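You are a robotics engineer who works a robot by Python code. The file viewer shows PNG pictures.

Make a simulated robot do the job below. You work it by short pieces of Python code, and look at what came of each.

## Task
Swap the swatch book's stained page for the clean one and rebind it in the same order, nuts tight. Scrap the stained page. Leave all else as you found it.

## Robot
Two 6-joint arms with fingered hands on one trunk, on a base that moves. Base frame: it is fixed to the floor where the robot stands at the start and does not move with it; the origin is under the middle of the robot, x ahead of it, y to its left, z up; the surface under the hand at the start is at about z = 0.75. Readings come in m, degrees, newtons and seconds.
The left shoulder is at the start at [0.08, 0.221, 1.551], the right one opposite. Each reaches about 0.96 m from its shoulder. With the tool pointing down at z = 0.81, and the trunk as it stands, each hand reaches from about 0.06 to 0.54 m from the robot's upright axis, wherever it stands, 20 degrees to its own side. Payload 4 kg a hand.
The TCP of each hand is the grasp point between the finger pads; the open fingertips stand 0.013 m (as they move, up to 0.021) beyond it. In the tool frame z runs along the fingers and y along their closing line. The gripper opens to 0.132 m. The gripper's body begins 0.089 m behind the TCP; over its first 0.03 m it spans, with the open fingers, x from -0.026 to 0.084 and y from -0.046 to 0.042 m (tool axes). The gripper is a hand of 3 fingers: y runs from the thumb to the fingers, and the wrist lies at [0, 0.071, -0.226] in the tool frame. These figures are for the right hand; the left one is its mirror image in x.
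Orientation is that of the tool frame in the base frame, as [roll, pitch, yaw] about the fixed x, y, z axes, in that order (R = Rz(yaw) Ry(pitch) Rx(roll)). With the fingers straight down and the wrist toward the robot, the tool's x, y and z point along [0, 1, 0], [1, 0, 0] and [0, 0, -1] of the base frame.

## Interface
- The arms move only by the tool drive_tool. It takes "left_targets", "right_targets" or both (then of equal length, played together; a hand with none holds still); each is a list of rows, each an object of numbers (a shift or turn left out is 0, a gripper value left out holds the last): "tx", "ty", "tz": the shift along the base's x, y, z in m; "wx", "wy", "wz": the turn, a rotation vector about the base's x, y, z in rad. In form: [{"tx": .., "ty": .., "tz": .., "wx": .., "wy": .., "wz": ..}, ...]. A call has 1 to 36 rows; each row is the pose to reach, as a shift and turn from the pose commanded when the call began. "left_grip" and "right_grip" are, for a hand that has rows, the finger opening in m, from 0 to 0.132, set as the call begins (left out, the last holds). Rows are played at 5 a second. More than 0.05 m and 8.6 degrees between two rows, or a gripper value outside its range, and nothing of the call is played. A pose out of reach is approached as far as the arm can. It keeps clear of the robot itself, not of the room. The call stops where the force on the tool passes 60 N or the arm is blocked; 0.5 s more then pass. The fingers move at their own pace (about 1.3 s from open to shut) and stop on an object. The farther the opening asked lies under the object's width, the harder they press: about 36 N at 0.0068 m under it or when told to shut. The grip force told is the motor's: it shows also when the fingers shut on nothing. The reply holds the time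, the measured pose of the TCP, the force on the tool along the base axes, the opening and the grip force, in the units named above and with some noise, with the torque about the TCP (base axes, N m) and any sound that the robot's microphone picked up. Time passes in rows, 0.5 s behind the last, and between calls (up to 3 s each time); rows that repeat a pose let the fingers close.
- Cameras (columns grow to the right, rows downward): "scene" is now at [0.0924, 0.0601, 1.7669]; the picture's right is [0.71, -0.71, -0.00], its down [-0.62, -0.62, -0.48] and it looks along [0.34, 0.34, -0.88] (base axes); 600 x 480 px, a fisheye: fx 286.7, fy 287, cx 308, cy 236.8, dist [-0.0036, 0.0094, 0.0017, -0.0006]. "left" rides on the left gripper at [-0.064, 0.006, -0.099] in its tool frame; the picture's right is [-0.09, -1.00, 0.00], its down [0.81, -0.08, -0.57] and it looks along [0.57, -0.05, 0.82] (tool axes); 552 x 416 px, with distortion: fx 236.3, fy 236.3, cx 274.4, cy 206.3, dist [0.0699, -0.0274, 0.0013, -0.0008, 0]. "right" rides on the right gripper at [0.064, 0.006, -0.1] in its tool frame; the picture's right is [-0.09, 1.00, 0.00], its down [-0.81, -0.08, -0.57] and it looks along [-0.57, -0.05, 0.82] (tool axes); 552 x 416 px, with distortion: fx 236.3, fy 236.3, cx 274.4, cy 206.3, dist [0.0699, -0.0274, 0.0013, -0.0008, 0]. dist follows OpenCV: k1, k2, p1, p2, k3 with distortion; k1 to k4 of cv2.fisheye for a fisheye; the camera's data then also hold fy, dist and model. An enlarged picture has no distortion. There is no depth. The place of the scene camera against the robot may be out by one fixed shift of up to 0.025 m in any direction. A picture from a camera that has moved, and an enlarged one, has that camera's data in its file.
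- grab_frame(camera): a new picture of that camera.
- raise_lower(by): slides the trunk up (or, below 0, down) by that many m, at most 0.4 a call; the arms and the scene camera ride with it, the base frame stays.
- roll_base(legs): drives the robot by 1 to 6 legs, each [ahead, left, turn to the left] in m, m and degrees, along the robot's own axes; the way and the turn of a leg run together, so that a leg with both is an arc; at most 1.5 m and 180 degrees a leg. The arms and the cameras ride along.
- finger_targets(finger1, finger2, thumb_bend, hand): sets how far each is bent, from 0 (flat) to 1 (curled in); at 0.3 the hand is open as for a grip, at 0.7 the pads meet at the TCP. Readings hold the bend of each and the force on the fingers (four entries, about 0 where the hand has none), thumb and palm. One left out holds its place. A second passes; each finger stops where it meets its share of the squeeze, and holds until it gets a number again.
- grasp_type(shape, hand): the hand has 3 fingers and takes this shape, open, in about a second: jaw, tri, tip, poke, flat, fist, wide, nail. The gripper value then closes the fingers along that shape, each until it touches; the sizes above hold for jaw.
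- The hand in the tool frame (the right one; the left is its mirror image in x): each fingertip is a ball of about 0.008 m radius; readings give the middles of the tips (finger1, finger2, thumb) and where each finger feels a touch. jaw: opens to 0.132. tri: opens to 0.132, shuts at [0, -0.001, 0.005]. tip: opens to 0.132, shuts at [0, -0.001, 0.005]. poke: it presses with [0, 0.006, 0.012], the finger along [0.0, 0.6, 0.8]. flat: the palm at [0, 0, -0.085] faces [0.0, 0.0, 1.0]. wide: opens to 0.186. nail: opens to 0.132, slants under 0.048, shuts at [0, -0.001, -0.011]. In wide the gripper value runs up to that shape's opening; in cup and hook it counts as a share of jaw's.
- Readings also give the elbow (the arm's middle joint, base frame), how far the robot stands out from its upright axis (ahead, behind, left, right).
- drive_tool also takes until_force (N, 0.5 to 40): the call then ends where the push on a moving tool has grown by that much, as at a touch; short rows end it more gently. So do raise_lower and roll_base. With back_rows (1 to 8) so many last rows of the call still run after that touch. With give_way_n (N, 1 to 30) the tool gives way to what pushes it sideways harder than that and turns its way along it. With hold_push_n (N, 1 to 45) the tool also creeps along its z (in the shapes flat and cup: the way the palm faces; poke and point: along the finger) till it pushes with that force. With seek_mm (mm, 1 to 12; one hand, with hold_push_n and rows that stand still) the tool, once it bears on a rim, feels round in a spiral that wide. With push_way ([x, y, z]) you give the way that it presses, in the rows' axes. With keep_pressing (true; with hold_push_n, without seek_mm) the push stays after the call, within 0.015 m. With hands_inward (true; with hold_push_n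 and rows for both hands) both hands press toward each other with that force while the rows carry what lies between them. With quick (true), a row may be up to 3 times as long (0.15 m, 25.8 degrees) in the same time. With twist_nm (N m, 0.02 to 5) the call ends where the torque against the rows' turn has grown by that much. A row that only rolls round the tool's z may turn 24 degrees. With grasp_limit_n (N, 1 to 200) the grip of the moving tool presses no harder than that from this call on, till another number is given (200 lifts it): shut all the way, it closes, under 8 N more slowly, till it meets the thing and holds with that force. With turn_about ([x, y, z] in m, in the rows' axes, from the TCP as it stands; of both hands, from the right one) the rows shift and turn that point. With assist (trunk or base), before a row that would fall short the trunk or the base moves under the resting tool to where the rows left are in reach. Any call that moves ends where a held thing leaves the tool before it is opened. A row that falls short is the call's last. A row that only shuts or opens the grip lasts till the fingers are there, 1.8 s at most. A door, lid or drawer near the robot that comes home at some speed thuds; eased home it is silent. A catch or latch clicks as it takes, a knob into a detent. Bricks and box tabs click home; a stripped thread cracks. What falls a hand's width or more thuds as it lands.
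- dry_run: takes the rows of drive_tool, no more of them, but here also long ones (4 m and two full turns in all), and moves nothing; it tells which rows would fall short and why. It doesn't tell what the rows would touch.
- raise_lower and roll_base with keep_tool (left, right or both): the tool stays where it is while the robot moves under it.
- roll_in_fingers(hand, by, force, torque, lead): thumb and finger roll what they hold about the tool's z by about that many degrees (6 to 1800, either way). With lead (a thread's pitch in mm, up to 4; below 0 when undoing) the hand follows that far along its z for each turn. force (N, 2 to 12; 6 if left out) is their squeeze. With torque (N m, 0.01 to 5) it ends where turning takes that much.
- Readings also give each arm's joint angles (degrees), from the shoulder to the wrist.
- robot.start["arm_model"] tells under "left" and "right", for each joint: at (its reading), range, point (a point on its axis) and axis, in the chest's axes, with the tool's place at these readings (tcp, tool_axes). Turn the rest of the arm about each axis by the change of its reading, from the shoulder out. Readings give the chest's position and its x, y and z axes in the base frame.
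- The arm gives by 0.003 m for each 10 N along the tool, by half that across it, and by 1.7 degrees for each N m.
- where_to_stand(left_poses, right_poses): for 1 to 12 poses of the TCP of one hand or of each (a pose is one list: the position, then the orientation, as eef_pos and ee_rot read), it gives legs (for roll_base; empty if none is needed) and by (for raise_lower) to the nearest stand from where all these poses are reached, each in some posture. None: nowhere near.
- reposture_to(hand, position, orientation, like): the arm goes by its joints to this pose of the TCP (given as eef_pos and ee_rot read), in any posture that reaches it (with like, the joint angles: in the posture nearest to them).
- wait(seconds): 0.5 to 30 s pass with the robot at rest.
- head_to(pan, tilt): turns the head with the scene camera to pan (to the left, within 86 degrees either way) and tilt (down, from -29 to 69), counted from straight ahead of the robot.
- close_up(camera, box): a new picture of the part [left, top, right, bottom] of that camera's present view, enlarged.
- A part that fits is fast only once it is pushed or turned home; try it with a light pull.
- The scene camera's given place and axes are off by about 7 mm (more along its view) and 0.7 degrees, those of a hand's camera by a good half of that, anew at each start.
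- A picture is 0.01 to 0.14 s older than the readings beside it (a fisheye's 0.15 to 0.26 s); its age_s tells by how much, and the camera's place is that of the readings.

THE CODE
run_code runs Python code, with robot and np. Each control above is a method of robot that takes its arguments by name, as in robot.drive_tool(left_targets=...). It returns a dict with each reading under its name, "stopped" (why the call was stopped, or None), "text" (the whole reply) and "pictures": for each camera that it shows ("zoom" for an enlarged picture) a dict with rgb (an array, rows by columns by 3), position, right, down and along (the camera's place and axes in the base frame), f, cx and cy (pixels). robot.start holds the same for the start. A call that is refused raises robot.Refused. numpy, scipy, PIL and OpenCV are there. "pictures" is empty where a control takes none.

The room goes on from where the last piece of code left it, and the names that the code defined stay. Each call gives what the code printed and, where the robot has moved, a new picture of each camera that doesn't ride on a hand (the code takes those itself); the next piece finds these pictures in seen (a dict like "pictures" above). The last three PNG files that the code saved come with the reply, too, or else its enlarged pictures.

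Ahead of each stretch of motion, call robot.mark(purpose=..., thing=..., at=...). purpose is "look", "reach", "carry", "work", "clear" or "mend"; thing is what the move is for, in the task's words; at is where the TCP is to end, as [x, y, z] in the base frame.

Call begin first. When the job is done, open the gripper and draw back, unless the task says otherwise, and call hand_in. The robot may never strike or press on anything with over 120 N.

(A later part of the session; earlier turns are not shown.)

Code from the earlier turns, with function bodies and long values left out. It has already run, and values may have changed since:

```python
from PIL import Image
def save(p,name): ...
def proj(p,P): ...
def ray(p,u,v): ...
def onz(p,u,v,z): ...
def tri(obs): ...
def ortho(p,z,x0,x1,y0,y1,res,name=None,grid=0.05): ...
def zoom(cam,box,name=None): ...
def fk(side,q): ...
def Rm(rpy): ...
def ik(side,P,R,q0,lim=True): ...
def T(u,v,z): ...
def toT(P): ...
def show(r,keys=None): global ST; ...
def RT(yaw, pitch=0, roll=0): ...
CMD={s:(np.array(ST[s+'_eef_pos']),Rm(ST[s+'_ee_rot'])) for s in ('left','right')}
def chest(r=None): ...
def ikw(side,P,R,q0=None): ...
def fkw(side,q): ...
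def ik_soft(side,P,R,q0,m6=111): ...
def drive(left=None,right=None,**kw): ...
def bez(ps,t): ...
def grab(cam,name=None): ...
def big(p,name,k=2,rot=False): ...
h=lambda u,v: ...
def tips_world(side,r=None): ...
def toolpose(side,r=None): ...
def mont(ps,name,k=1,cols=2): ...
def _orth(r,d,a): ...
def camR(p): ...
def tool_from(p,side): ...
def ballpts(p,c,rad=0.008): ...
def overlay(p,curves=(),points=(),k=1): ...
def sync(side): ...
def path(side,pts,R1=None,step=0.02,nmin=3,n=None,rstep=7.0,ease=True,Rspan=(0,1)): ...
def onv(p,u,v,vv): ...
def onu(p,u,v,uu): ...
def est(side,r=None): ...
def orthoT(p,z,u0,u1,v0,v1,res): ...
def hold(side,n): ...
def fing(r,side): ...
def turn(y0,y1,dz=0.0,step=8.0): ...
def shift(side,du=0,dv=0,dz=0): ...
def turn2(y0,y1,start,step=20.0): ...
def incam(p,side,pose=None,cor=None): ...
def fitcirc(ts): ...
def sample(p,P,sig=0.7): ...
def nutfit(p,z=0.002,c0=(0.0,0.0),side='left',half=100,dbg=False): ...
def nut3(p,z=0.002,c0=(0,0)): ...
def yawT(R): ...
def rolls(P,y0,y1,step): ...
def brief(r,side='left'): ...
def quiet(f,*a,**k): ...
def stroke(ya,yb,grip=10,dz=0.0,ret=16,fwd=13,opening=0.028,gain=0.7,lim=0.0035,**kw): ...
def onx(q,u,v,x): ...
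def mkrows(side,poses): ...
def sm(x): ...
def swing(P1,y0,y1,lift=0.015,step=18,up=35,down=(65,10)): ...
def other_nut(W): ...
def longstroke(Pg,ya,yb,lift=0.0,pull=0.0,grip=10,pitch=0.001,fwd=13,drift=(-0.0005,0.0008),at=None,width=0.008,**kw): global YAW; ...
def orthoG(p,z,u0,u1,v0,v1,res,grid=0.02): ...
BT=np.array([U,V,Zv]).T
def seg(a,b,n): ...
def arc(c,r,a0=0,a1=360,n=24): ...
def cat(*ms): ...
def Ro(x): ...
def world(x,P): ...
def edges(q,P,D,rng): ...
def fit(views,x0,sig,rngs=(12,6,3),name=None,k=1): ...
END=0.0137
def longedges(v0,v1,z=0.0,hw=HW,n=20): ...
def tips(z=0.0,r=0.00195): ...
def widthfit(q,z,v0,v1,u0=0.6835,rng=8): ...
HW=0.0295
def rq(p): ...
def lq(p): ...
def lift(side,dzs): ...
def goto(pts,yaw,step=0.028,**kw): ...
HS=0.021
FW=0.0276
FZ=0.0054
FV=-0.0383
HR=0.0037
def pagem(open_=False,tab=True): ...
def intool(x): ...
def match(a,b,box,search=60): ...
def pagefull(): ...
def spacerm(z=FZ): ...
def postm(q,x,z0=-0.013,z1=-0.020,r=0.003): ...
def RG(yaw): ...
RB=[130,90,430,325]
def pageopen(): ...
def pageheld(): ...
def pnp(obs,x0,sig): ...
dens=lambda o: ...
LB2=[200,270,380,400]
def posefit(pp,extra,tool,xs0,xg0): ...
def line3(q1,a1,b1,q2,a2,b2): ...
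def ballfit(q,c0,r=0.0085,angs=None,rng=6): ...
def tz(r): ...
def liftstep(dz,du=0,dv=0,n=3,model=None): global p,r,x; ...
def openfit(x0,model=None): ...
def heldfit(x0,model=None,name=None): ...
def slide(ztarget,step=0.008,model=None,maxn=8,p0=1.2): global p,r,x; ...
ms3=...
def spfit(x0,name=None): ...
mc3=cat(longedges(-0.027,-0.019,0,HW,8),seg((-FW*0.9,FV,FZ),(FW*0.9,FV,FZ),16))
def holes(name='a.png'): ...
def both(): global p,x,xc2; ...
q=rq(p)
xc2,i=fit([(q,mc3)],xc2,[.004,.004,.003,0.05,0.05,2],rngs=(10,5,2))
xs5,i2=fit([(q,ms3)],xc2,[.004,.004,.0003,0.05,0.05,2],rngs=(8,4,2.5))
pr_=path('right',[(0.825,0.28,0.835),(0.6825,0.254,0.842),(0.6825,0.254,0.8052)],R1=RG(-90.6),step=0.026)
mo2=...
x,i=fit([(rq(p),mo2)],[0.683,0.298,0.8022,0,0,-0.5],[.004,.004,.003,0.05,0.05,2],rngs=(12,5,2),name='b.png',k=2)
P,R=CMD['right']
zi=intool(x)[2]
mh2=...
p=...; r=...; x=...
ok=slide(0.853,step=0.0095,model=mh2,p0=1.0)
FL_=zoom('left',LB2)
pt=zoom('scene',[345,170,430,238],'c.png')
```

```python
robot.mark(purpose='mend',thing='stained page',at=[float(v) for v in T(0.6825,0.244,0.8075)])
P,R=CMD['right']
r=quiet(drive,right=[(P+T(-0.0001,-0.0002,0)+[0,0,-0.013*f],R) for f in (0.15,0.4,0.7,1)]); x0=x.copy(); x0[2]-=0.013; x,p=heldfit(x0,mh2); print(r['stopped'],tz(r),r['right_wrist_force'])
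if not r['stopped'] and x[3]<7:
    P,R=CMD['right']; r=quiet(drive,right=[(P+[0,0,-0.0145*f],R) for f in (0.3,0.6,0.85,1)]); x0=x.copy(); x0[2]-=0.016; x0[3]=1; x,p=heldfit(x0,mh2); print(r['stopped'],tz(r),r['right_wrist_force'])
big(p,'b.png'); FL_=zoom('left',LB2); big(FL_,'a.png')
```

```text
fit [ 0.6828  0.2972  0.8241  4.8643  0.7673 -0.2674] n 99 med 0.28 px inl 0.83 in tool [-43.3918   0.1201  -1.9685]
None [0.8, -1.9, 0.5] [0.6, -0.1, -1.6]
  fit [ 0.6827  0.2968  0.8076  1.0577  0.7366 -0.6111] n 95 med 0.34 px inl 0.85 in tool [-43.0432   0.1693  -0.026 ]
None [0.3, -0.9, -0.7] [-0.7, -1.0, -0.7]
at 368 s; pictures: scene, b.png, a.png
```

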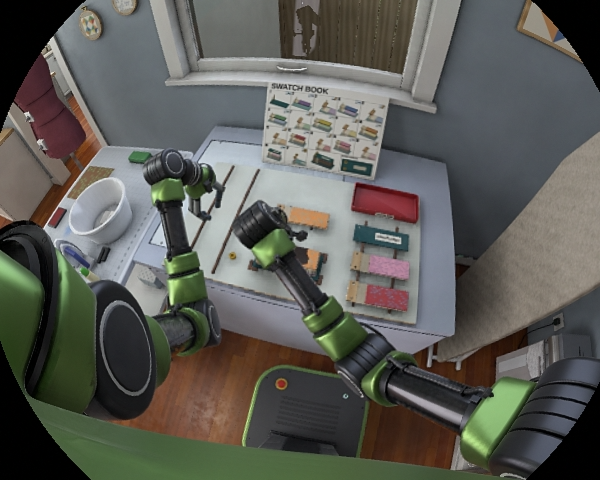

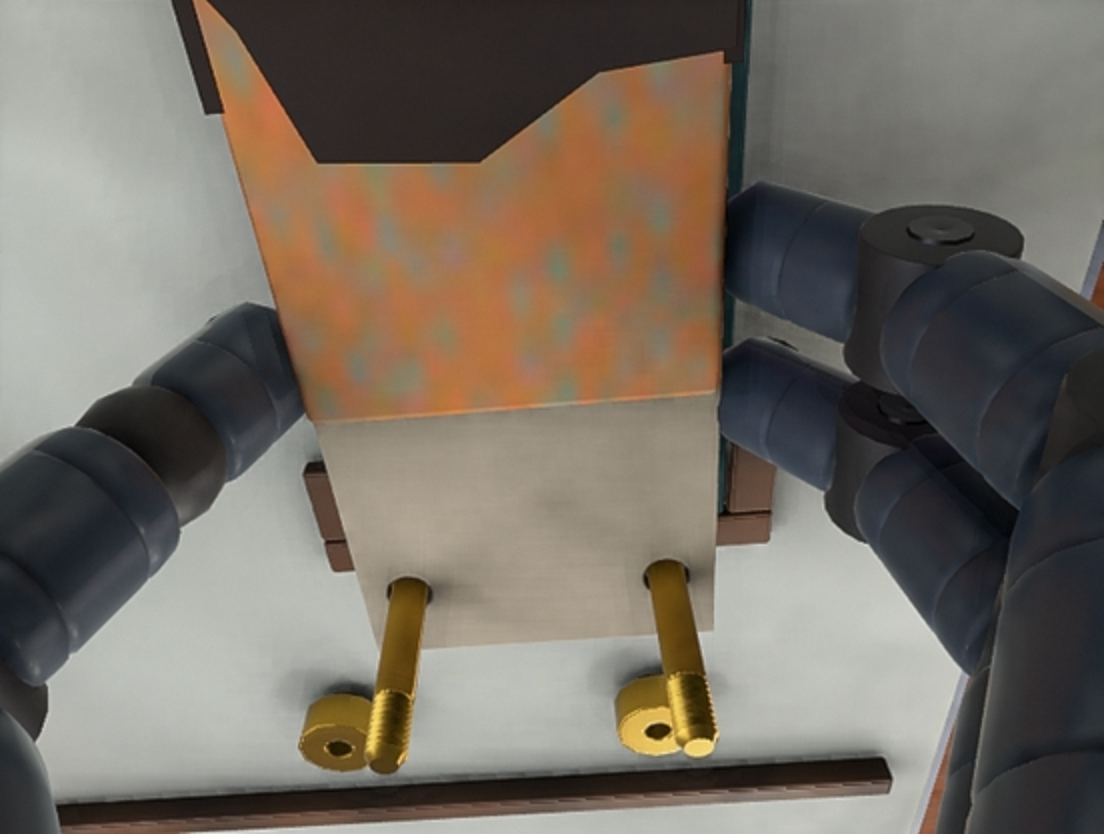

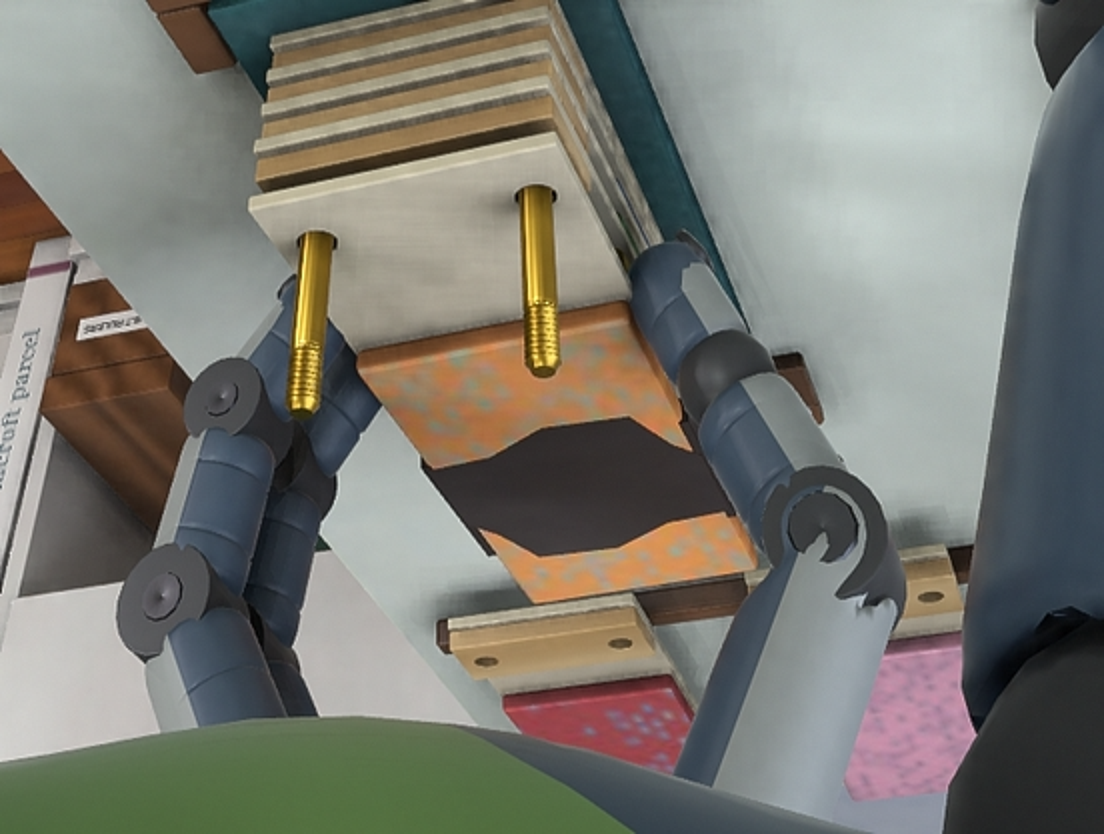

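```python
q=rq(p); print([toT(onz(q,*h(*uv),x[2])) for uv in ((735,62),(212,112))])
P,R=CMD['right']; r=quiet(drive,right=[(P+T(0,dv,0),R) for dv in (0,-0.002,-0.007,-0.011,-0.013,-0.013)],right_grip=0.064); print(r['stopped'],toT(r['right_eef_pos']))
RB4=[130,110,430,345]
mo3=cat(seg((-FW*0.8,FV,FZ),(FW*0.8,FV,FZ),16),seg((FW,-0.04,FZ),(FW,-0.05,FZ),5),seg((-FW,-0.04,FZ),(-FW,-0.044,FZ),3),longedges(-0.030,0.011,0,HW,16),seg((-0.012,END,0),(0.012,END,0),10),arc((-HS,0,0),HR,n=16),arc((HS,0,0),HR,n=16))
x0=x.copy(); x0[2]=0.8043; x0[3:5]=0
x,p=openfit(x0,mo3); zi=intool(x)[2]; big(p,'b.png')
if 0.0024<zi<0.0039:
    r=drive(right=hold('right',4),right_grip=0.051,grasp_limit_n=6); fing(r,'right'); print(tz(r))
    x,p=heldfit(x,mo3,'b.png')
```

```text
[array([0.6528, 0.2181, 0.8076]), array([0.7116, 0.2172, 0.8076])]
None [0.683  0.2429 0.8074]
  open fit [ 0.6822  0.2963  0.8028  0.0064  0.0035 -0.3533] n 98 med 0.30 px inl 0.97 in tool [-55.4807   0.7528   4.8304]
at 370 s; pictures: scene, b.png
```

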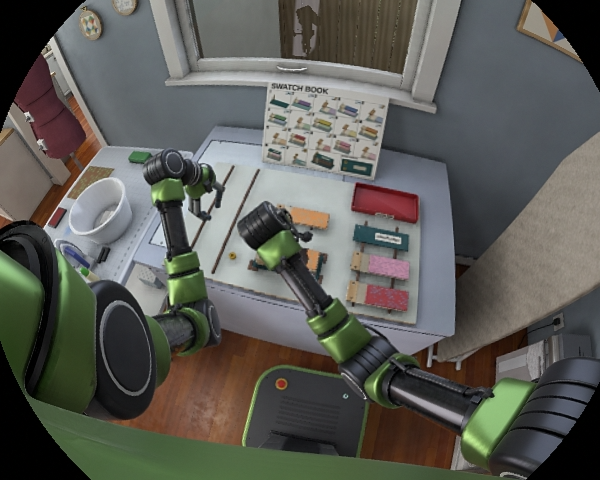

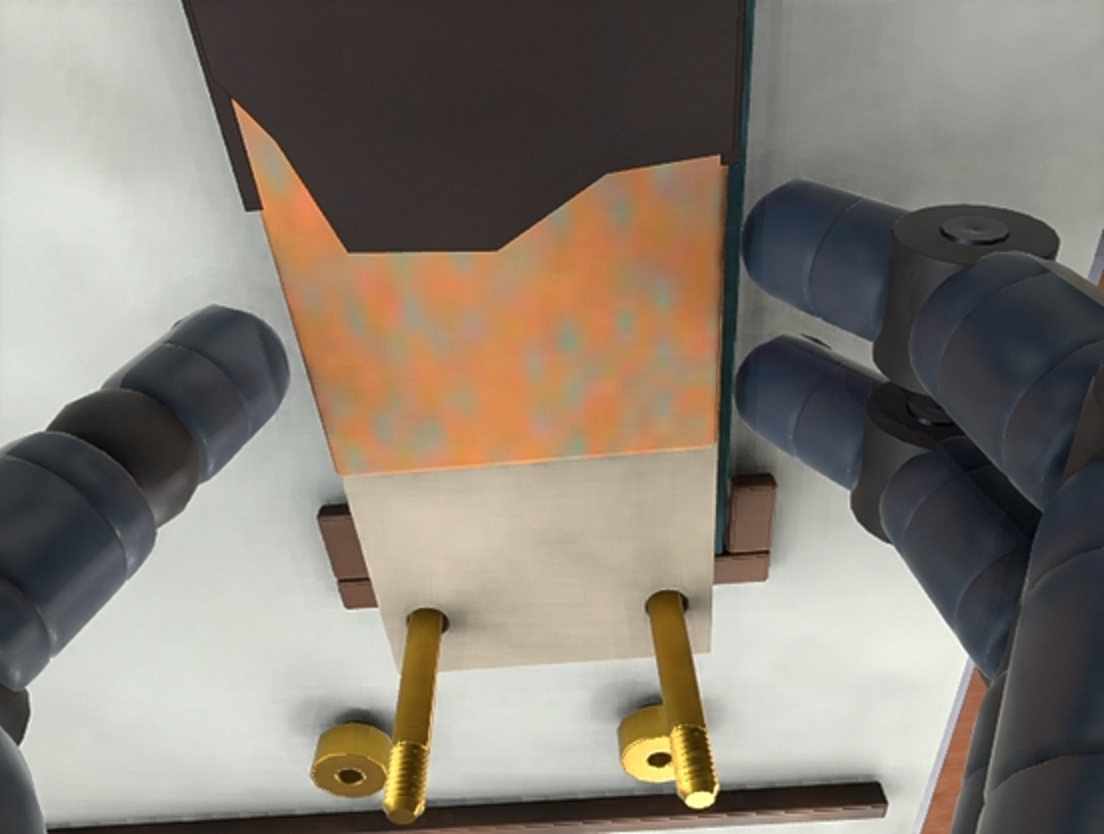

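```python
P,R=CMD['right']; r=quiet(drive,right=[(P+T(-0.0003,0,-0.0012),R)]*2); print(toT(r['right_eef_pos']))
x,p=openfit(x,mo3); zi=intool(x)[2]
if 0.0023<zi<0.0039:
    r=drive(right=hold('right',4),right_grip=0.051,grasp_limit_n=6); fing(r,'right'); print(tz(r))
    x,p=heldfit(x,mo3,'b.png')
```

```text
[0.6828 0.2417 0.807 ]
  open fit [ 0.6827  0.2972  0.8023  0.0166  0.0075 -0.4032] n 98 med 0.32 px inl 0.95 in tool [-56.399   -0.0749   4.0591]
at 370 s; pictures: scene, 594_zoom.png
```

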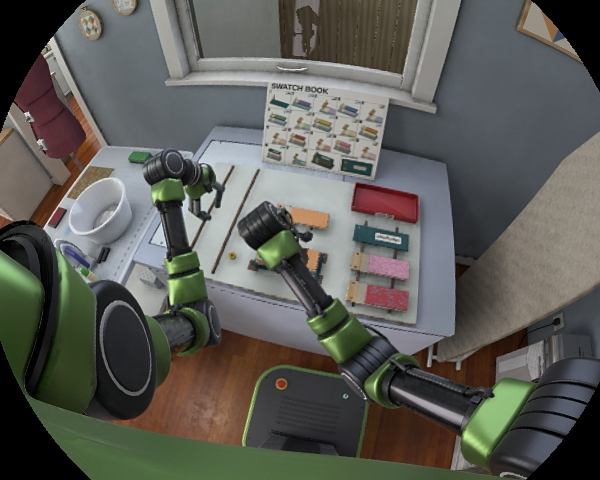

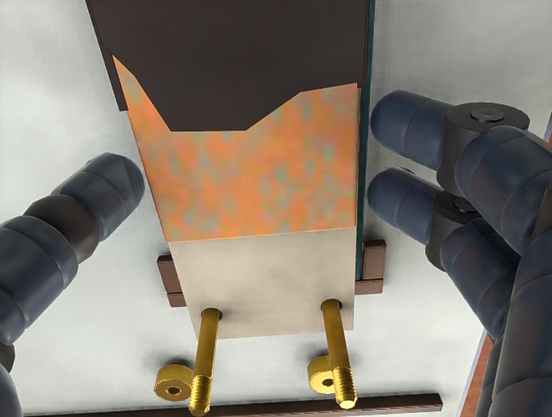

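```python
r=drive(right=lift('right',[-0.0007]*5),right_grip=0.051,grasp_limit_n=6); fing(r,'right'); print(tz(r))
x,p=heldfit(x,mo3,'b.png')
```

```text
t 371.9 stopped: None
R T [0.683  0.2415 0.8071] rot [179.4, -0.3, -80.5] F [-1.5, 0.1, 0.2] M [-0.04, 0.03, 0.0] w 0.054 gf 5.8 q [-50.8, 20.7, 0.0, 92.0, -30.3, -86.3, -133.4]
  tips [[0.0119, 0.0353, 0.0045], [-0.0128, 0.0352, 0.0049], [0.0004, -0.0359, 0.0038]] ff [2.7, 2.9, 0.0, 0.0, 5.9, 0.0] touch [[0.0122, 0.0294, 0.0048], [-0.0118, 0.0294, 0.0054], [-0.0002, -0.0291, 0.0049]] meanF [0.07, 0.15, 0.08] {}
[0.3, 0.5, 1.1]
  fit [ 0.6827  0.2972  0.8021  0.6406  0.636  -0.3568] n 98 med 0.38 px inl 0.88 in tool [-56.4172  -0.0722   3.5793]
at 372 s; pictures: scene, b.png
```

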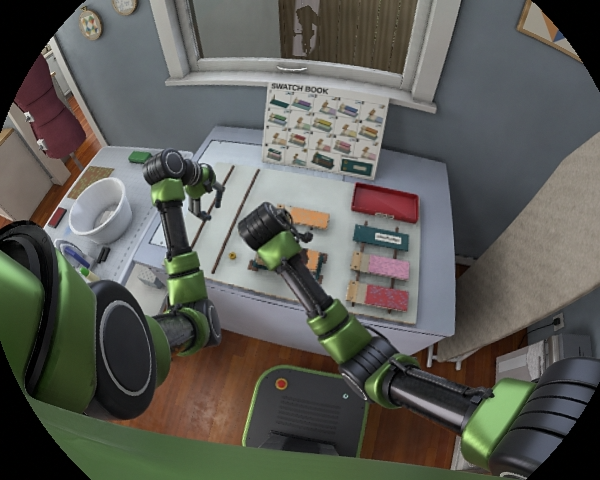

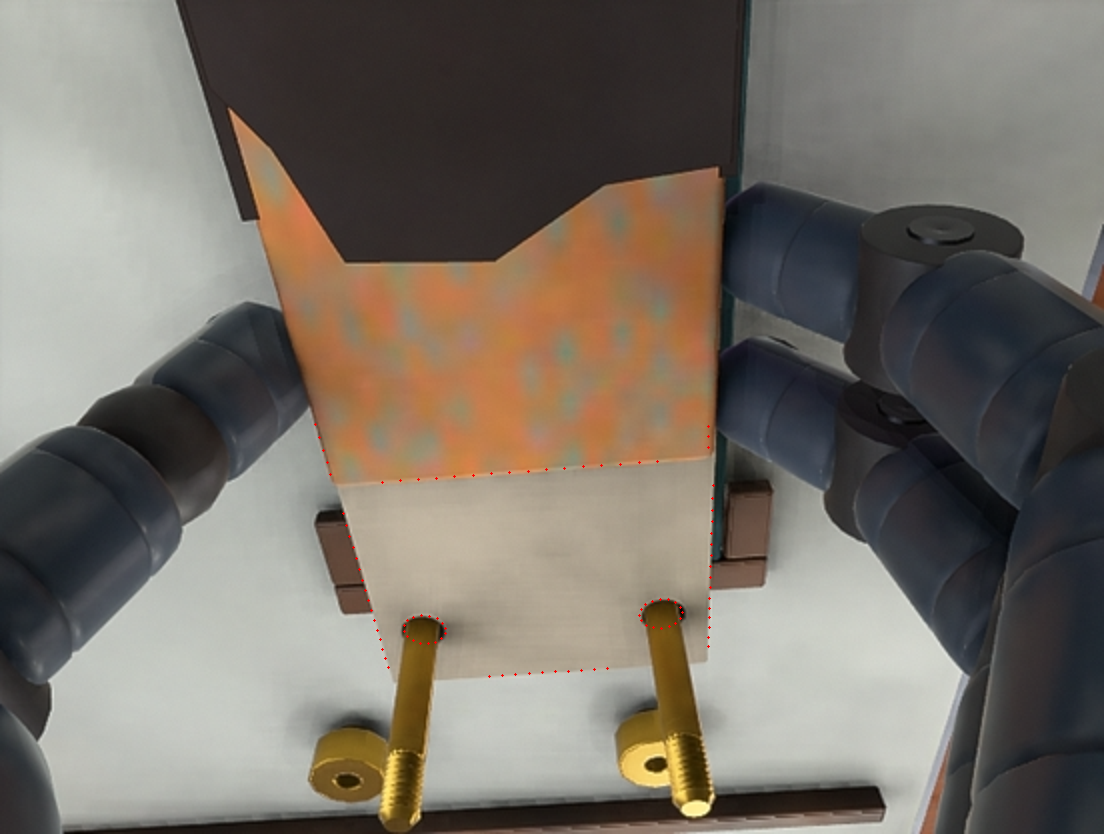

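```python
robot.mark(purpose='carry',thing='stained page, to the scrap tray',at=[float(v) for v in T(0.957,-0.005,0.785)])
def slide(ztarget,step=0.008,model=None,maxn=8,p0=1.2,tmax=2.0):
    """move the held page along the posts, easing sideways as they push; stops if the grip looks wrong"""
    global x,r,p
    d=np.zeros(3); k=0
    while abs(toT(CMD['right'][0])[2]-ztarget)>1e-4 and k<maxn:
        k+=1; P,R=CMD['right']; dz=np.clip(ztarget-P[2],-step,step)
        if abs(ztarget-P[2]-dz)<0.003: dz=ztarget-P[2]
        if abs(x[3]-p0)>3.0 and k>1: dz=0
        D=T(d[0],d[1],0); ps=[(P+D+[0,0,dz*f],R) for f in (0.25,0.65,1,1,1)]
        r=quiet(drive,right=ps); x0=x.copy(); x0[:3]+=[d[0],d[1],dz]; x,p=heldfit(x0,model)
        F=BT.T@np.array(r['right_mean force'] or r['right_wrist_force']); t=tz(r)
        print('    z %.4f'%CMD['right'][0][2],r['stopped'],toT(r['right_eef_pos']),'meanF',F.round(2),'touch dz',t,'w',r['right_grip_width'])
        if r['stopped'] or any(a is None or abs(a)>tmax for a in t) or abs(x[3]-p0)>6.5: return False
        drag=abs(x[3]-p0)>1.2
        d=np.clip(np.where(np.abs(F[:2])>(0.35 if drag else 0.8),F[:2]*0.0007,0),-0.0011,0.0011)
    return abs(toT(CMD['right'][0])[2]-ztarget)<2e-4
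ok=slide(0.854,step=0.0115,model=mo3,p0=1.3); print(ok); big(p,'b.png'); FL_=zoom('left',LB2); big(FL_,'a.png')
for uv in ((77,180),(497,250),(494,408),(49,328)): print(toT(onz(pt,*uv,0.785)))
for uv in ((42,358),(482,438)): print(toT(onz(pt,*uv,0.760)))
for uv in ((70,446),(429,513),(52,549),(95,463),(84,537)): print('cover',toT(onz(pt,*uv,0.772)))
```

```text
fit [ 0.6829  0.2973  0.8147  1.8857  0.8813 -0.3194] n 97 med 0.31 px inl 0.89 in tool [-56.4904  -0.1924   2.532 ]
    z 0.8172 None [0.682  0.2416 0.8175] meanF [0.65 0.82 0.02] touch dz [0.2, -0.3, 0.4] w 0.054
  fit [ 0.6827  0.2975  0.8267  2.2322  0.9931 -0.249 ] n 98 med 0.36 px inl 0.93 in tool [-56.1272  -0.0432   2.0134]
    z 0.8287 None [0.6824 0.2416 0.8286] meanF [-0.43 -0.12 -0.64] touch dz [0.5, -0.1, -0.3] w 0.054
  fit [ 0.6828  0.2975  0.8372  1.3583  0.8411 -0.2674] n 98 med 0.27 px inl 0.94 in tool [-56.1125  -0.1301   3.0085]
    z 0.8402 None [0.6828 0.2415 0.8397] meanF [-0.46 -0.44 -0.47] touch dz [0.8, 0.0, 0.0] w 0.054
  fit [ 0.6827  0.2974  0.8522  2.4549  0.6091 -0.3202] n 98 med 0.27 px inl 0.96 in tool [-55.9926   0.0011   1.7528]
    z 0.8540 None [0.6817 0.2422 0.8541] meanF [-0.01 -0.18 -0.32] touch dz [0.8, 0.5, -0.1] w 0.054
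True
[1.0109 0.0757 0.785 ]
[ 1.01   -0.1407  0.785 ]
[ 0.908 -0.14   0.785]
[0.9098 0.0767 0.785 ]
[0.91   0.0769 0.76  ]
[ 0.9082 -0.1426  0.76  ]
cover [0.8505 0.0566 0.772 ]
cover [ 0.8492 -0.1147  0.772 ]
cover [0.7905 0.0572 0.772 ]
cover [0.8432 0.0435 0.772 ]
cover [0.8003 0.0434 0.772 ]
at 376 s; pictures: scene, b.png, a.png
```

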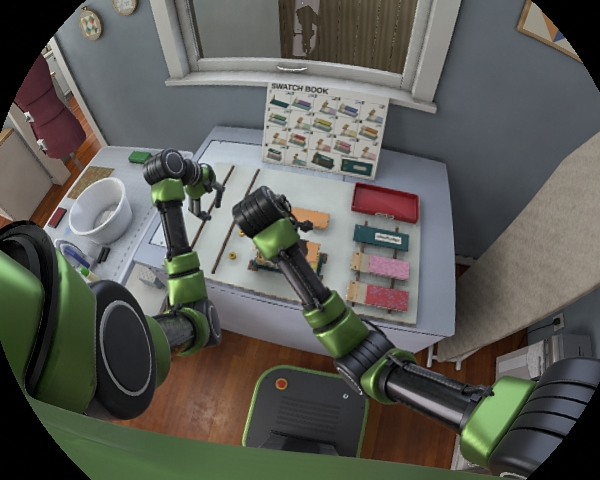

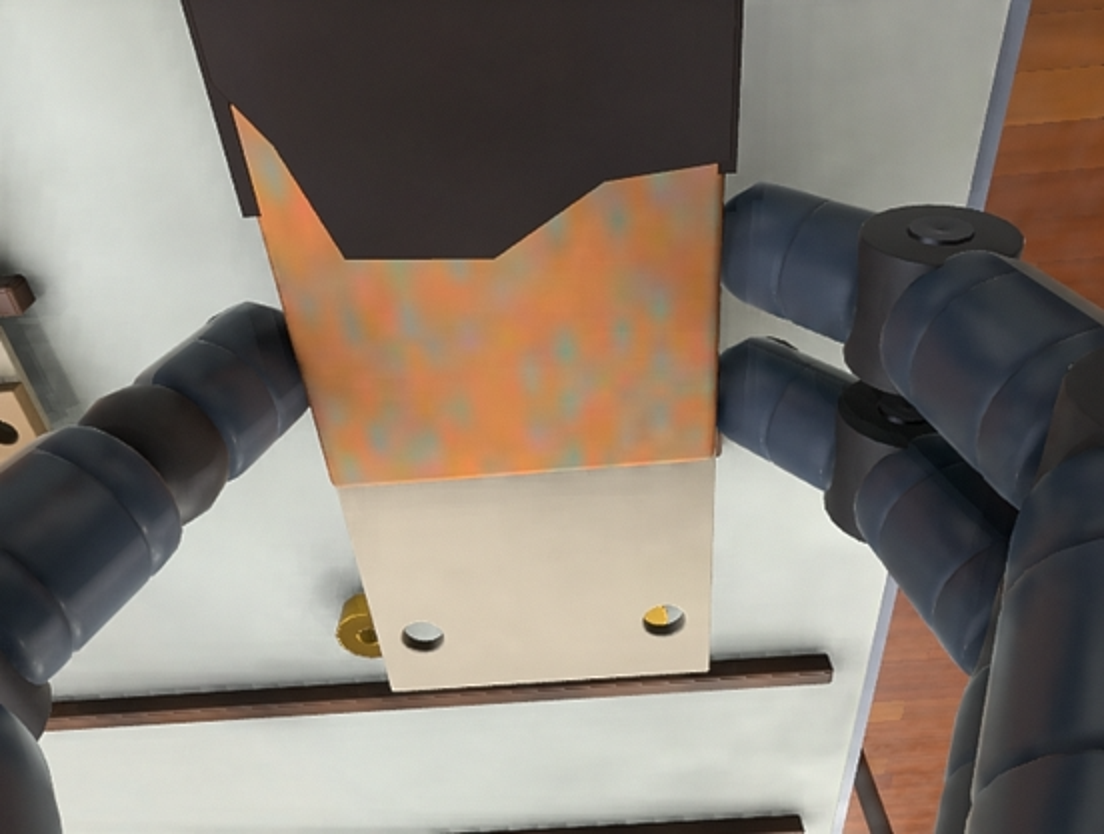

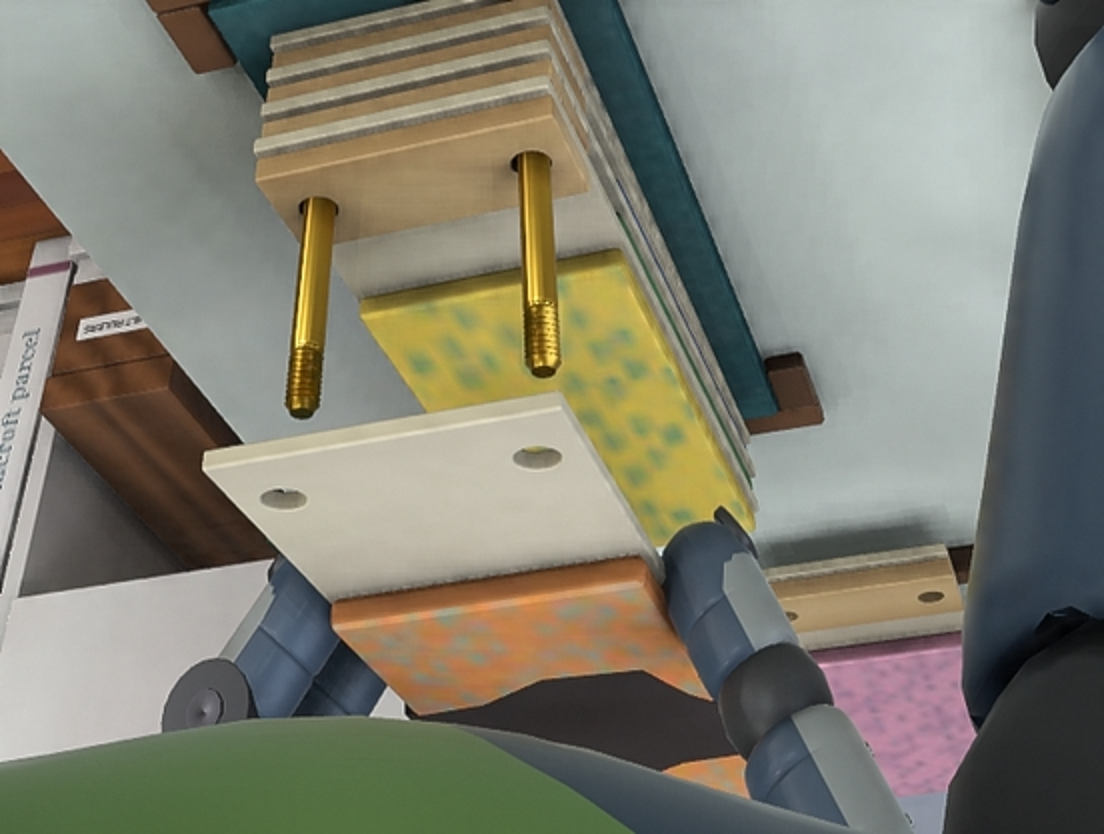

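```python
pr_=path('right',[(0.76,0.13,0.856),(0.952,-0.017,0.845),(0.952,-0.017,0.806)],R1=RG(-90.4),step=0.028)
r=drive(right=pr_+[pr_[-1]]); print(tz(r))
pr=grab('right'); big(pr,'b.png'); q=rq(pr)
```

```text
t 380.9 stopped: None
R T [ 0.952  -0.0168  0.8065] rot [179.4, -0.2, -80.6] F [0.4, -0.7, 0.2] M [0.04, 0.02, -0.03] w 0.054 gf 5.9 q [-12.2, 36.5, 0.0, 66.5, -9.5, -64.4, -165.7]
[0.3, 0.4, 0.4]
at 381 s; pictures: scene, b.png
```

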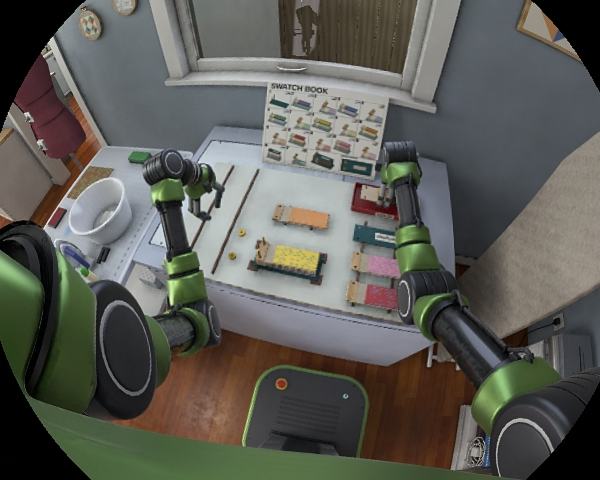

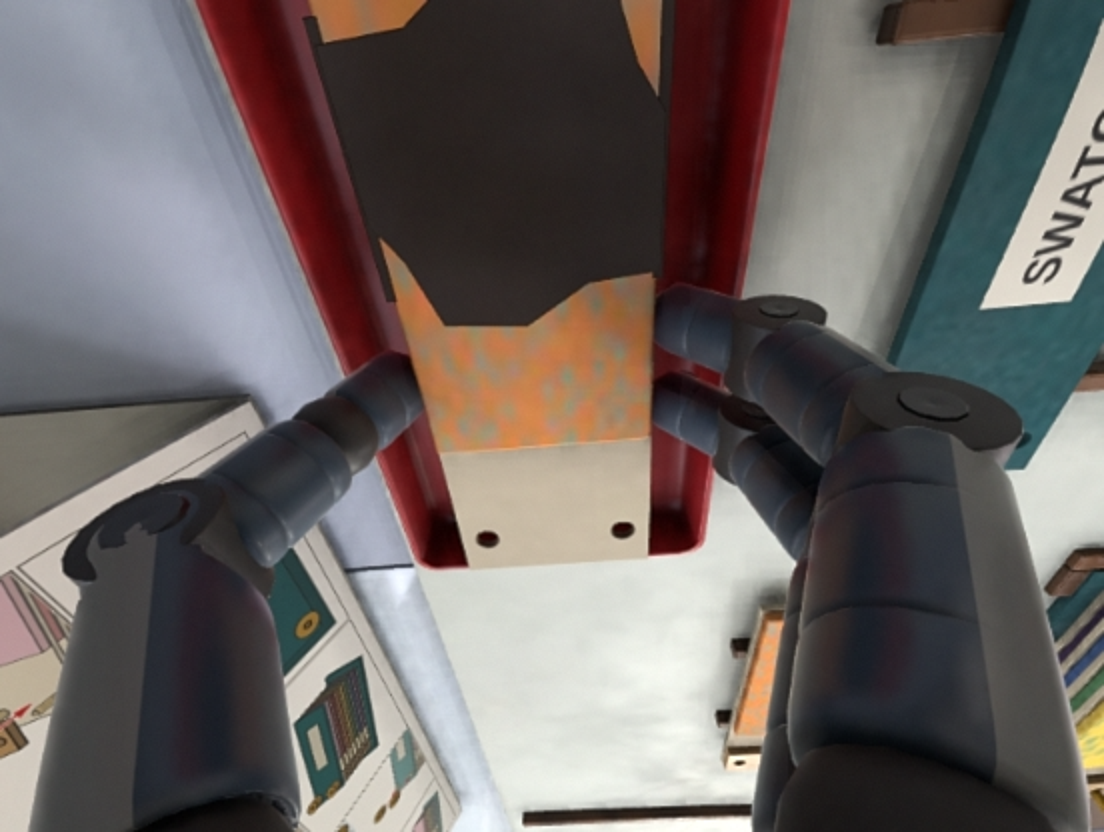

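```python
for zr in (0.780,0.785,0.790):
    print(zr,[toT(onz(q,*h(*uv),zr))[:2] for uv in ((343,375),(250,135),(745,280),(775,90),(440,570),(680,555))])
```

```text
0.78 [array([ 1.0111, -0.0105]), array([ 1.0093, -0.072 ]), array([ 0.8944, -0.0276]), array([ 0.8943, -0.0691]), array([1.0035, 0.0838]), array([0.9052, 0.0856])]
0.785 [array([ 1.0084, -0.0132]), array([ 1.0067, -0.0722]), array([ 0.8964, -0.0296]), array([ 0.8962, -0.0694]), array([1.0012, 0.0773]), array([0.9067, 0.0791])]
0.79 [array([ 1.0057, -0.0159]), array([ 1.0041, -0.0724]), array([ 0.8984, -0.0316]), array([ 0.8982, -0.0697]), array([0.9988, 0.0709]), array([0.9083, 0.0726])]
at 381 s; pictures: none, as the robot has not moved
```

```python
r=drive(right=lift('right',[-0.005,-0.011,-0.015,-0.017]))
if not r['stopped'] and brief(r,'right')<2.5:
    robot.mark(purpose='clear',thing='stained page',at=[float(v) for v in CMD['right'][0]+[0,0,0.025]])
    r=drive(right=lift('right',[0,0,0.002,0.010,0.025]),right_grip=0.063); print(r['text'][-200:])
    pr=grab('right'); big(pr,'c.png')
    robot.mark(purpose='reach',thing='clean page',at=[float(v) for v in T(0.8365,0.236,0.7775)])
    pr_=path('right',[(0.93,0.04,0.830),(0.8365,0.236,0.825),(0.8365,0.236,0.783)],R1=RT(-91.0,pitch=0.4),step=0.026)
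    r=drive(right=pr_+[pr_[-1]],right_grip=0.068)
    mo4=cat(seg((-FW*0.9,FV,FZ),(FW*0.9,FV,FZ),16),seg((FW,-0.04,FZ),(FW,-0.115,FZ),16),seg((-FW,-0.04,FZ),(-FW,-0.115,FZ),16),spacerm())
    x,p=openfit(np.array([0.838,0.295,0.7728,0,0,-1.1]),mo4); big(p,'b.png')
```

```text
t 382.1 stopped: None
R T [ 0.9524 -0.0161  0.7895] rot [179.4, -0.2, -80.6] F [-0.1, -0.2, 0.0] M [0.02, 0.02, 0.01] w 0.054 gf 6.4 q [-12.2, 36.3, 0.0, 63.8, -9.8, -61.6, -165.1]
t 384.2 stopped: None
R T [ 0.9513 -0.0161  0.8141] rot [179.5, -0.3, -80.5] F [0.2, -0.1, 0.3] M [0.0, 0.01, 0.02] w 0.0624 gf 0.0 q [-12.3, 36.3, 0.0, 67.8, -9.5, -65.5, -165.7]
stands out: [0.806, 0.29, 0.475, 0.305]
chest position: [0.2042, 0.1118, 1.2752]
chest axes: [[0.9831, 0.1828, -0.0029], [-0.1828, 0.9832, -0.0008], [0.0027, 0.0013, 1.0]]
head pan, tilt: [12.0, 58.0]
t 388.1 stopped: None
R T [0.8339 0.2368 0.7814] rot [179.5, -0.4, -81.1] F [0.8, -0.5, 0.2] M [-0.01, 0.01, -0.01] w 0.0675 gf 0.1 q [-39.2, 37.4, 0.0, 60.7, -26.8, -68.5, -136.0]
  open fit [ 0.8396  0.2951  0.774   0.0226  0.0022 -0.622 ] n 115 med 0.21 px inl 0.99 in tool [-59.097   -2.0893   8.9958]
at 388 s; pictures: scene, c.png, b.png
```

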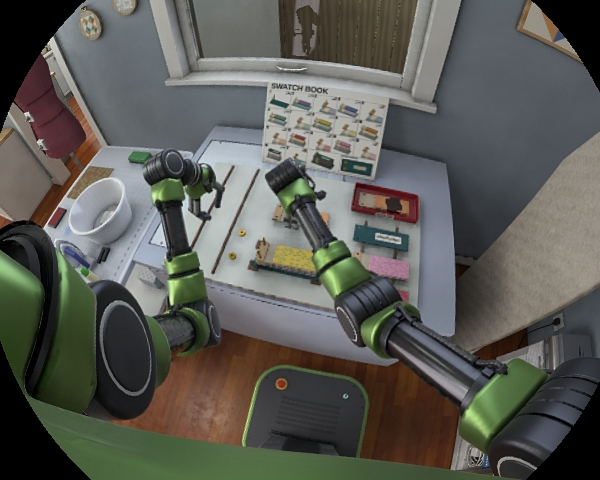

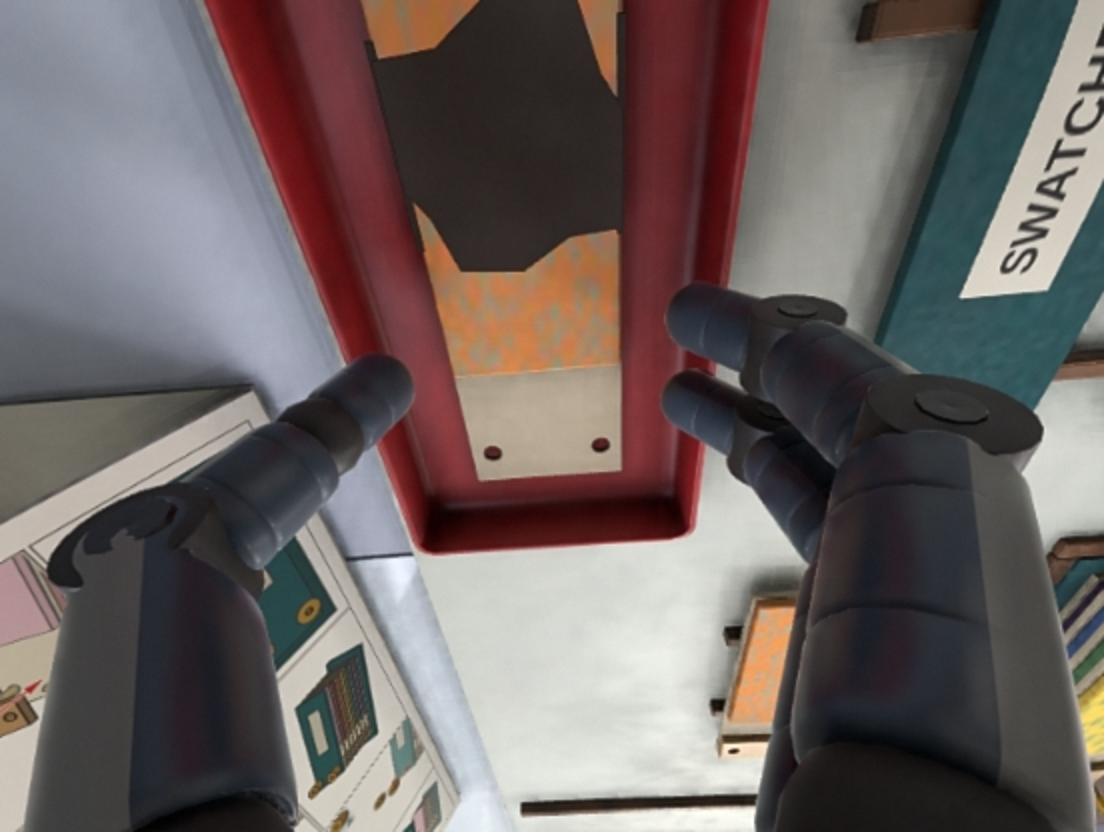

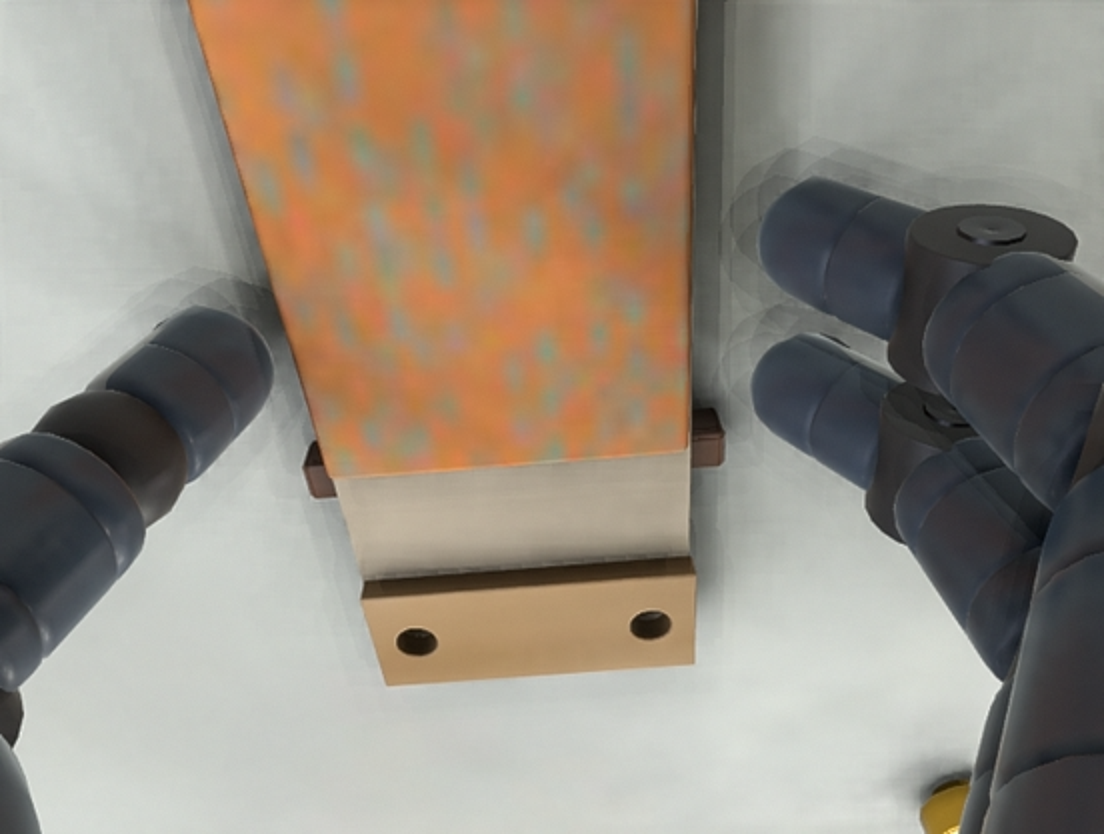

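```python
q=rq(p); print([toT(onz(q,*h(*uv),x[2]-0.003)) for uv in ((718,432),(722,462))])
R_=RT(-90.8,pitch=0.4); P,R=CMD['right']; r=drive(right=[(P+T(0.0018,0,-0.0058)*f,R_) for f in (0.4,0.8,1,1)],right_grip=0.064); fing(r,'right')
x,p=openfit(x,mo4); big(p,'b.png')
```

```text
[array([0.8054, 0.2603, 0.771 ]), array([0.8047, 0.2666, 0.771 ])]
t 388.9 stopped: None
R T [0.8367 0.2371 0.7767] rot [179.5, -0.4, -81.1] F [0.3, 0.4, -0.3] M [0.01, 0.03, 0.01] w 0.0638 gf 0.0 q [-39.0, 37.8, 0.0, 59.2, -26.9, -67.3, -135.6]
  tips [[0.0121, 0.0398, 0.0043], [-0.0125, 0.0405, 0.0046], [-0.0004, -0.0415, 0.0038]] ff [0.0, 0.1, 0.0, 0.0, 0.1, 0.0] touch None meanF None {}
  open fit [ 0.8387  0.2948  0.7741  0.0354  0.0019 -0.4576] n 115 med 0.22 px inl 0.99 in tool [-58.8063   0.4189   3.0984]
at 389 s; pictures: scene, b.png
```

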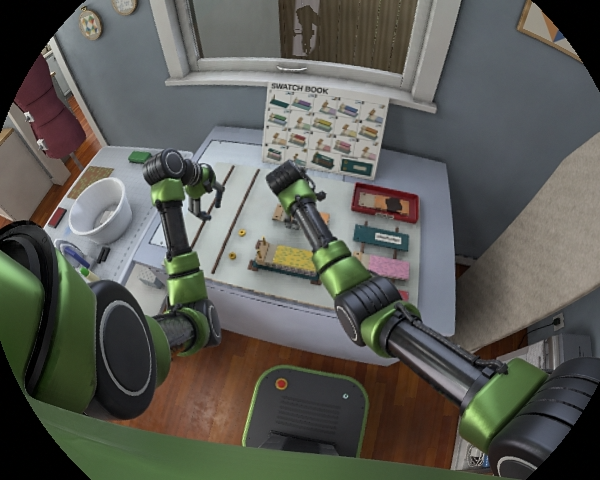

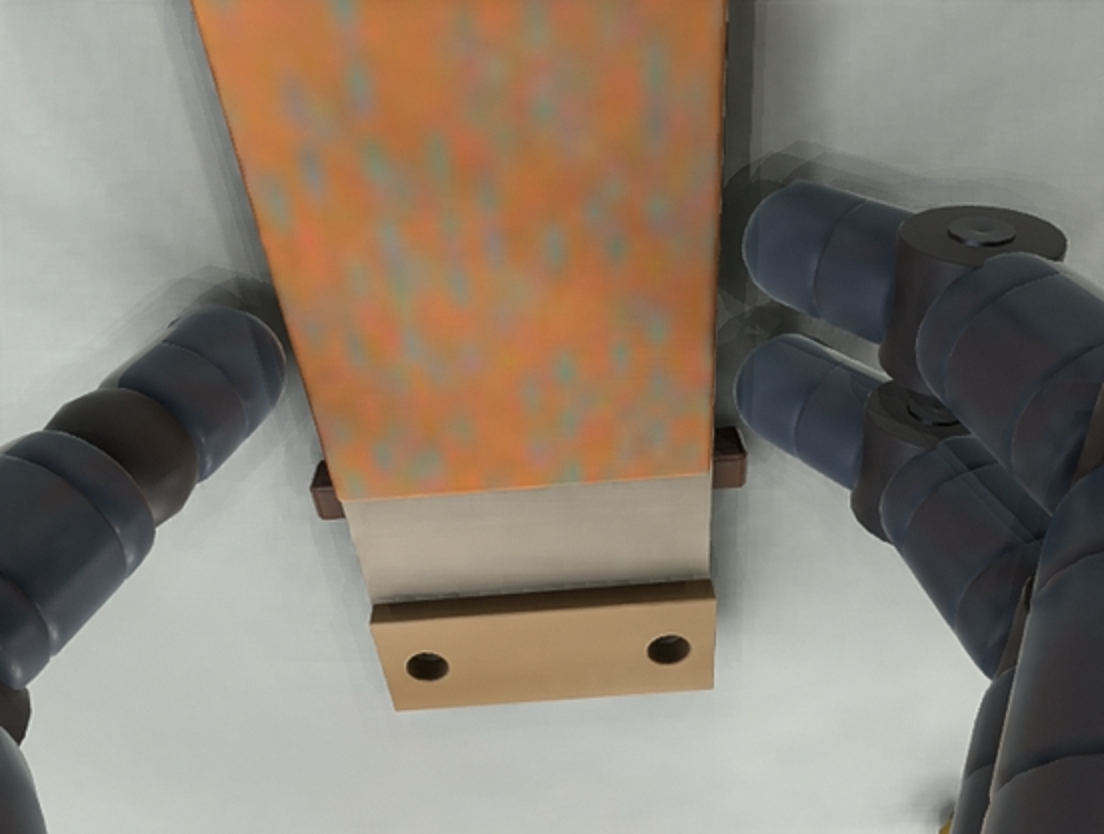

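```python
r=drive(right=hold('right',4),right_grip=0.051,grasp_limit_n=6); fing(r,'right'); t=tz(r); print(t)
mh4=cat(seg((-FW*0.8,FV,FZ),(FW*0.8,FV,FZ),16),longedges(-0.088,-0.115,FZ,FW,14),spacerm())
x,p=heldfit(x,mh4,'b.png')
if all(a is not None and abs(a)<1.2 for a in t):
    robot.mark(purpose='carry',thing='clean page with the spacer',at=[float(v) for v in T(0.6828,0.239,0.806)])
    r=drive(right=lift('right',[0.002,0.006,0.011,0.015])); x0=x.copy(); x0[2]+=0.015; x,p=heldfit(x0,mh4,'b.png'); print(tz(r))
```

```text
t 390.3 stopped: None
R T [0.8366 0.2371 0.7766] rot [179.5, -0.4, -81.1] F [-0.5, 0.9, 0.8] M [0.01, 0.03, 0.02] w 0.0542 gf 5.9 q [-39.0, 37.7, 0.0, 59.2, -26.9, -67.3, -135.6]
  tips [[0.0122, 0.0352, 0.0045], [-0.0121, 0.0348, 0.005], [0.0008, -0.036, 0.0041]] ff [2.8, 3.2, 0.0, 0.0, 5.9, 0.0] touch [[0.012, 0.0291, 0.0049], [-0.012, 0.0292, 0.0044], [-0.0002, -0.029, 0.0041]] meanF [0.12, 0.11, -0.21] {}
[0.4, -0.6, 0.0]
  fit [ 0.8385  0.2949  0.7743  0.3639 -0.233  -0.353 ] n 105 med 0.21 px inl 1.00 in tool [-58.8594   0.6253   2.8972]
t 391.5 stopped: None
R T [0.8376 0.2378 0.7929] rot [179.6, -0.3, -81.1] F [0.2, -0.4, 0.1] M [0.06, -0.03, 0.0] w 0.0543 gf 5.7 q [-39.1, 38.0, 0.0, 61.2, -26.5, -69.3, -136.6]
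  fit [ 0.8384  0.2946  0.7905  1.0139 -0.3842 -0.497 ] n 103 med 0.20 px inl 0.98 in tool [-58.5511   0.6839   1.6973]
[0.2, -0.6, -0.3]
at 391 s; pictures: scene, b.png
```

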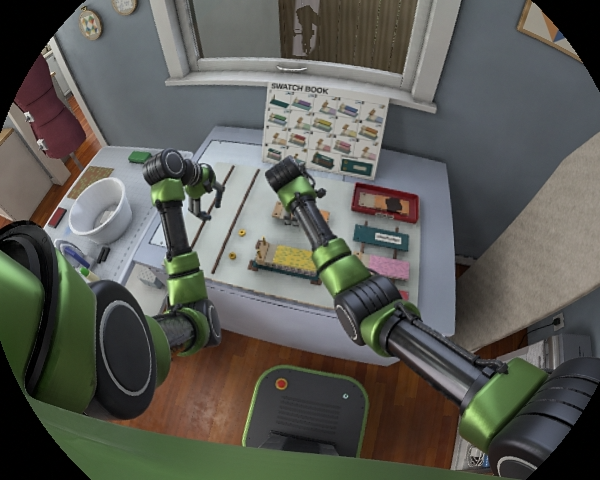

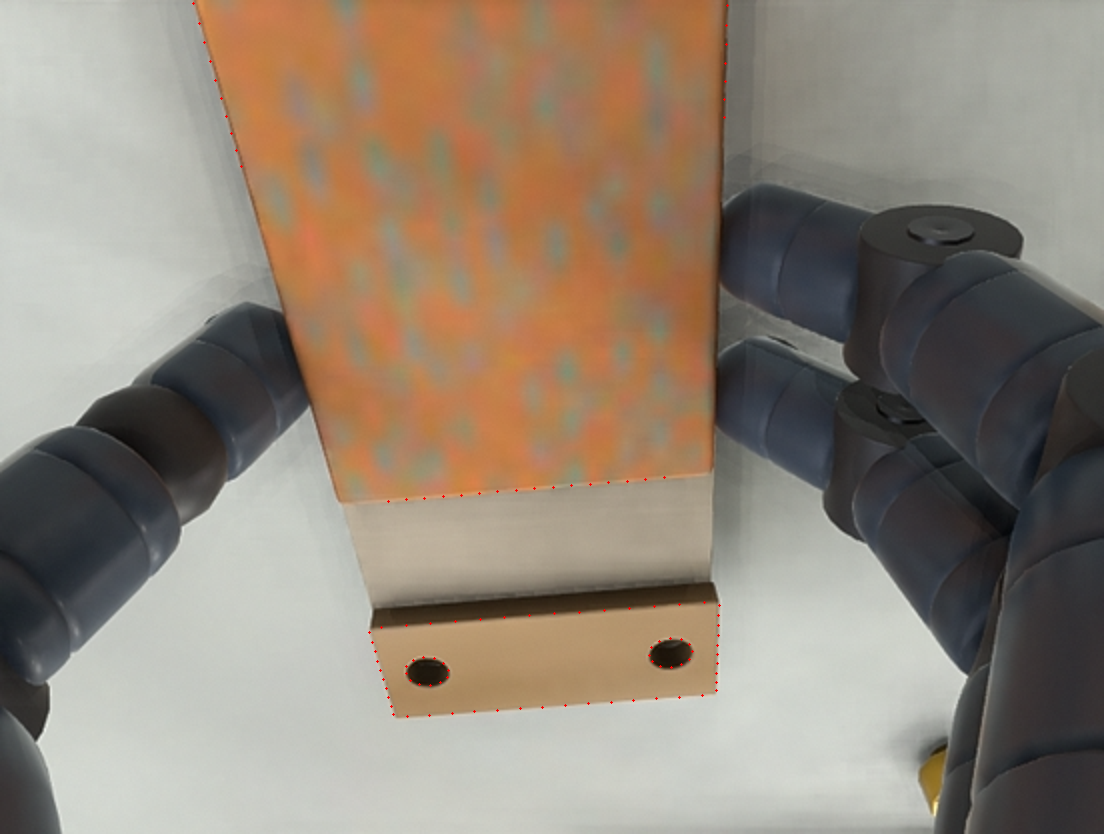

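```python
LT=[228,312,313,376]
pz=zoom('left',LT); q=lq(pz)
TIPS=np.array([T(0.662,0.2991,0.8363),T(0.7043,0.2988,0.8363)])
th=np.linspace(0,2*np.pi,30)
cur=[proj(q,t_+np.c_[0.00195*np.cos(th),0.00195*np.sin(th),0*th]) for t_ in TIPS]+[proj(q,np.array([t_,t_-[0,0,0.04]])) for t_ in TIPS]
Image.fromarray(overlay(q,cur,k=2)['rgb']).save('a.png'); print(proj(q,TIPS)*2+0.5)
```

```text
[[282.3652 280.8228]
 [803.3768 184.9424]]
at 391 s; pictures: a.png
```

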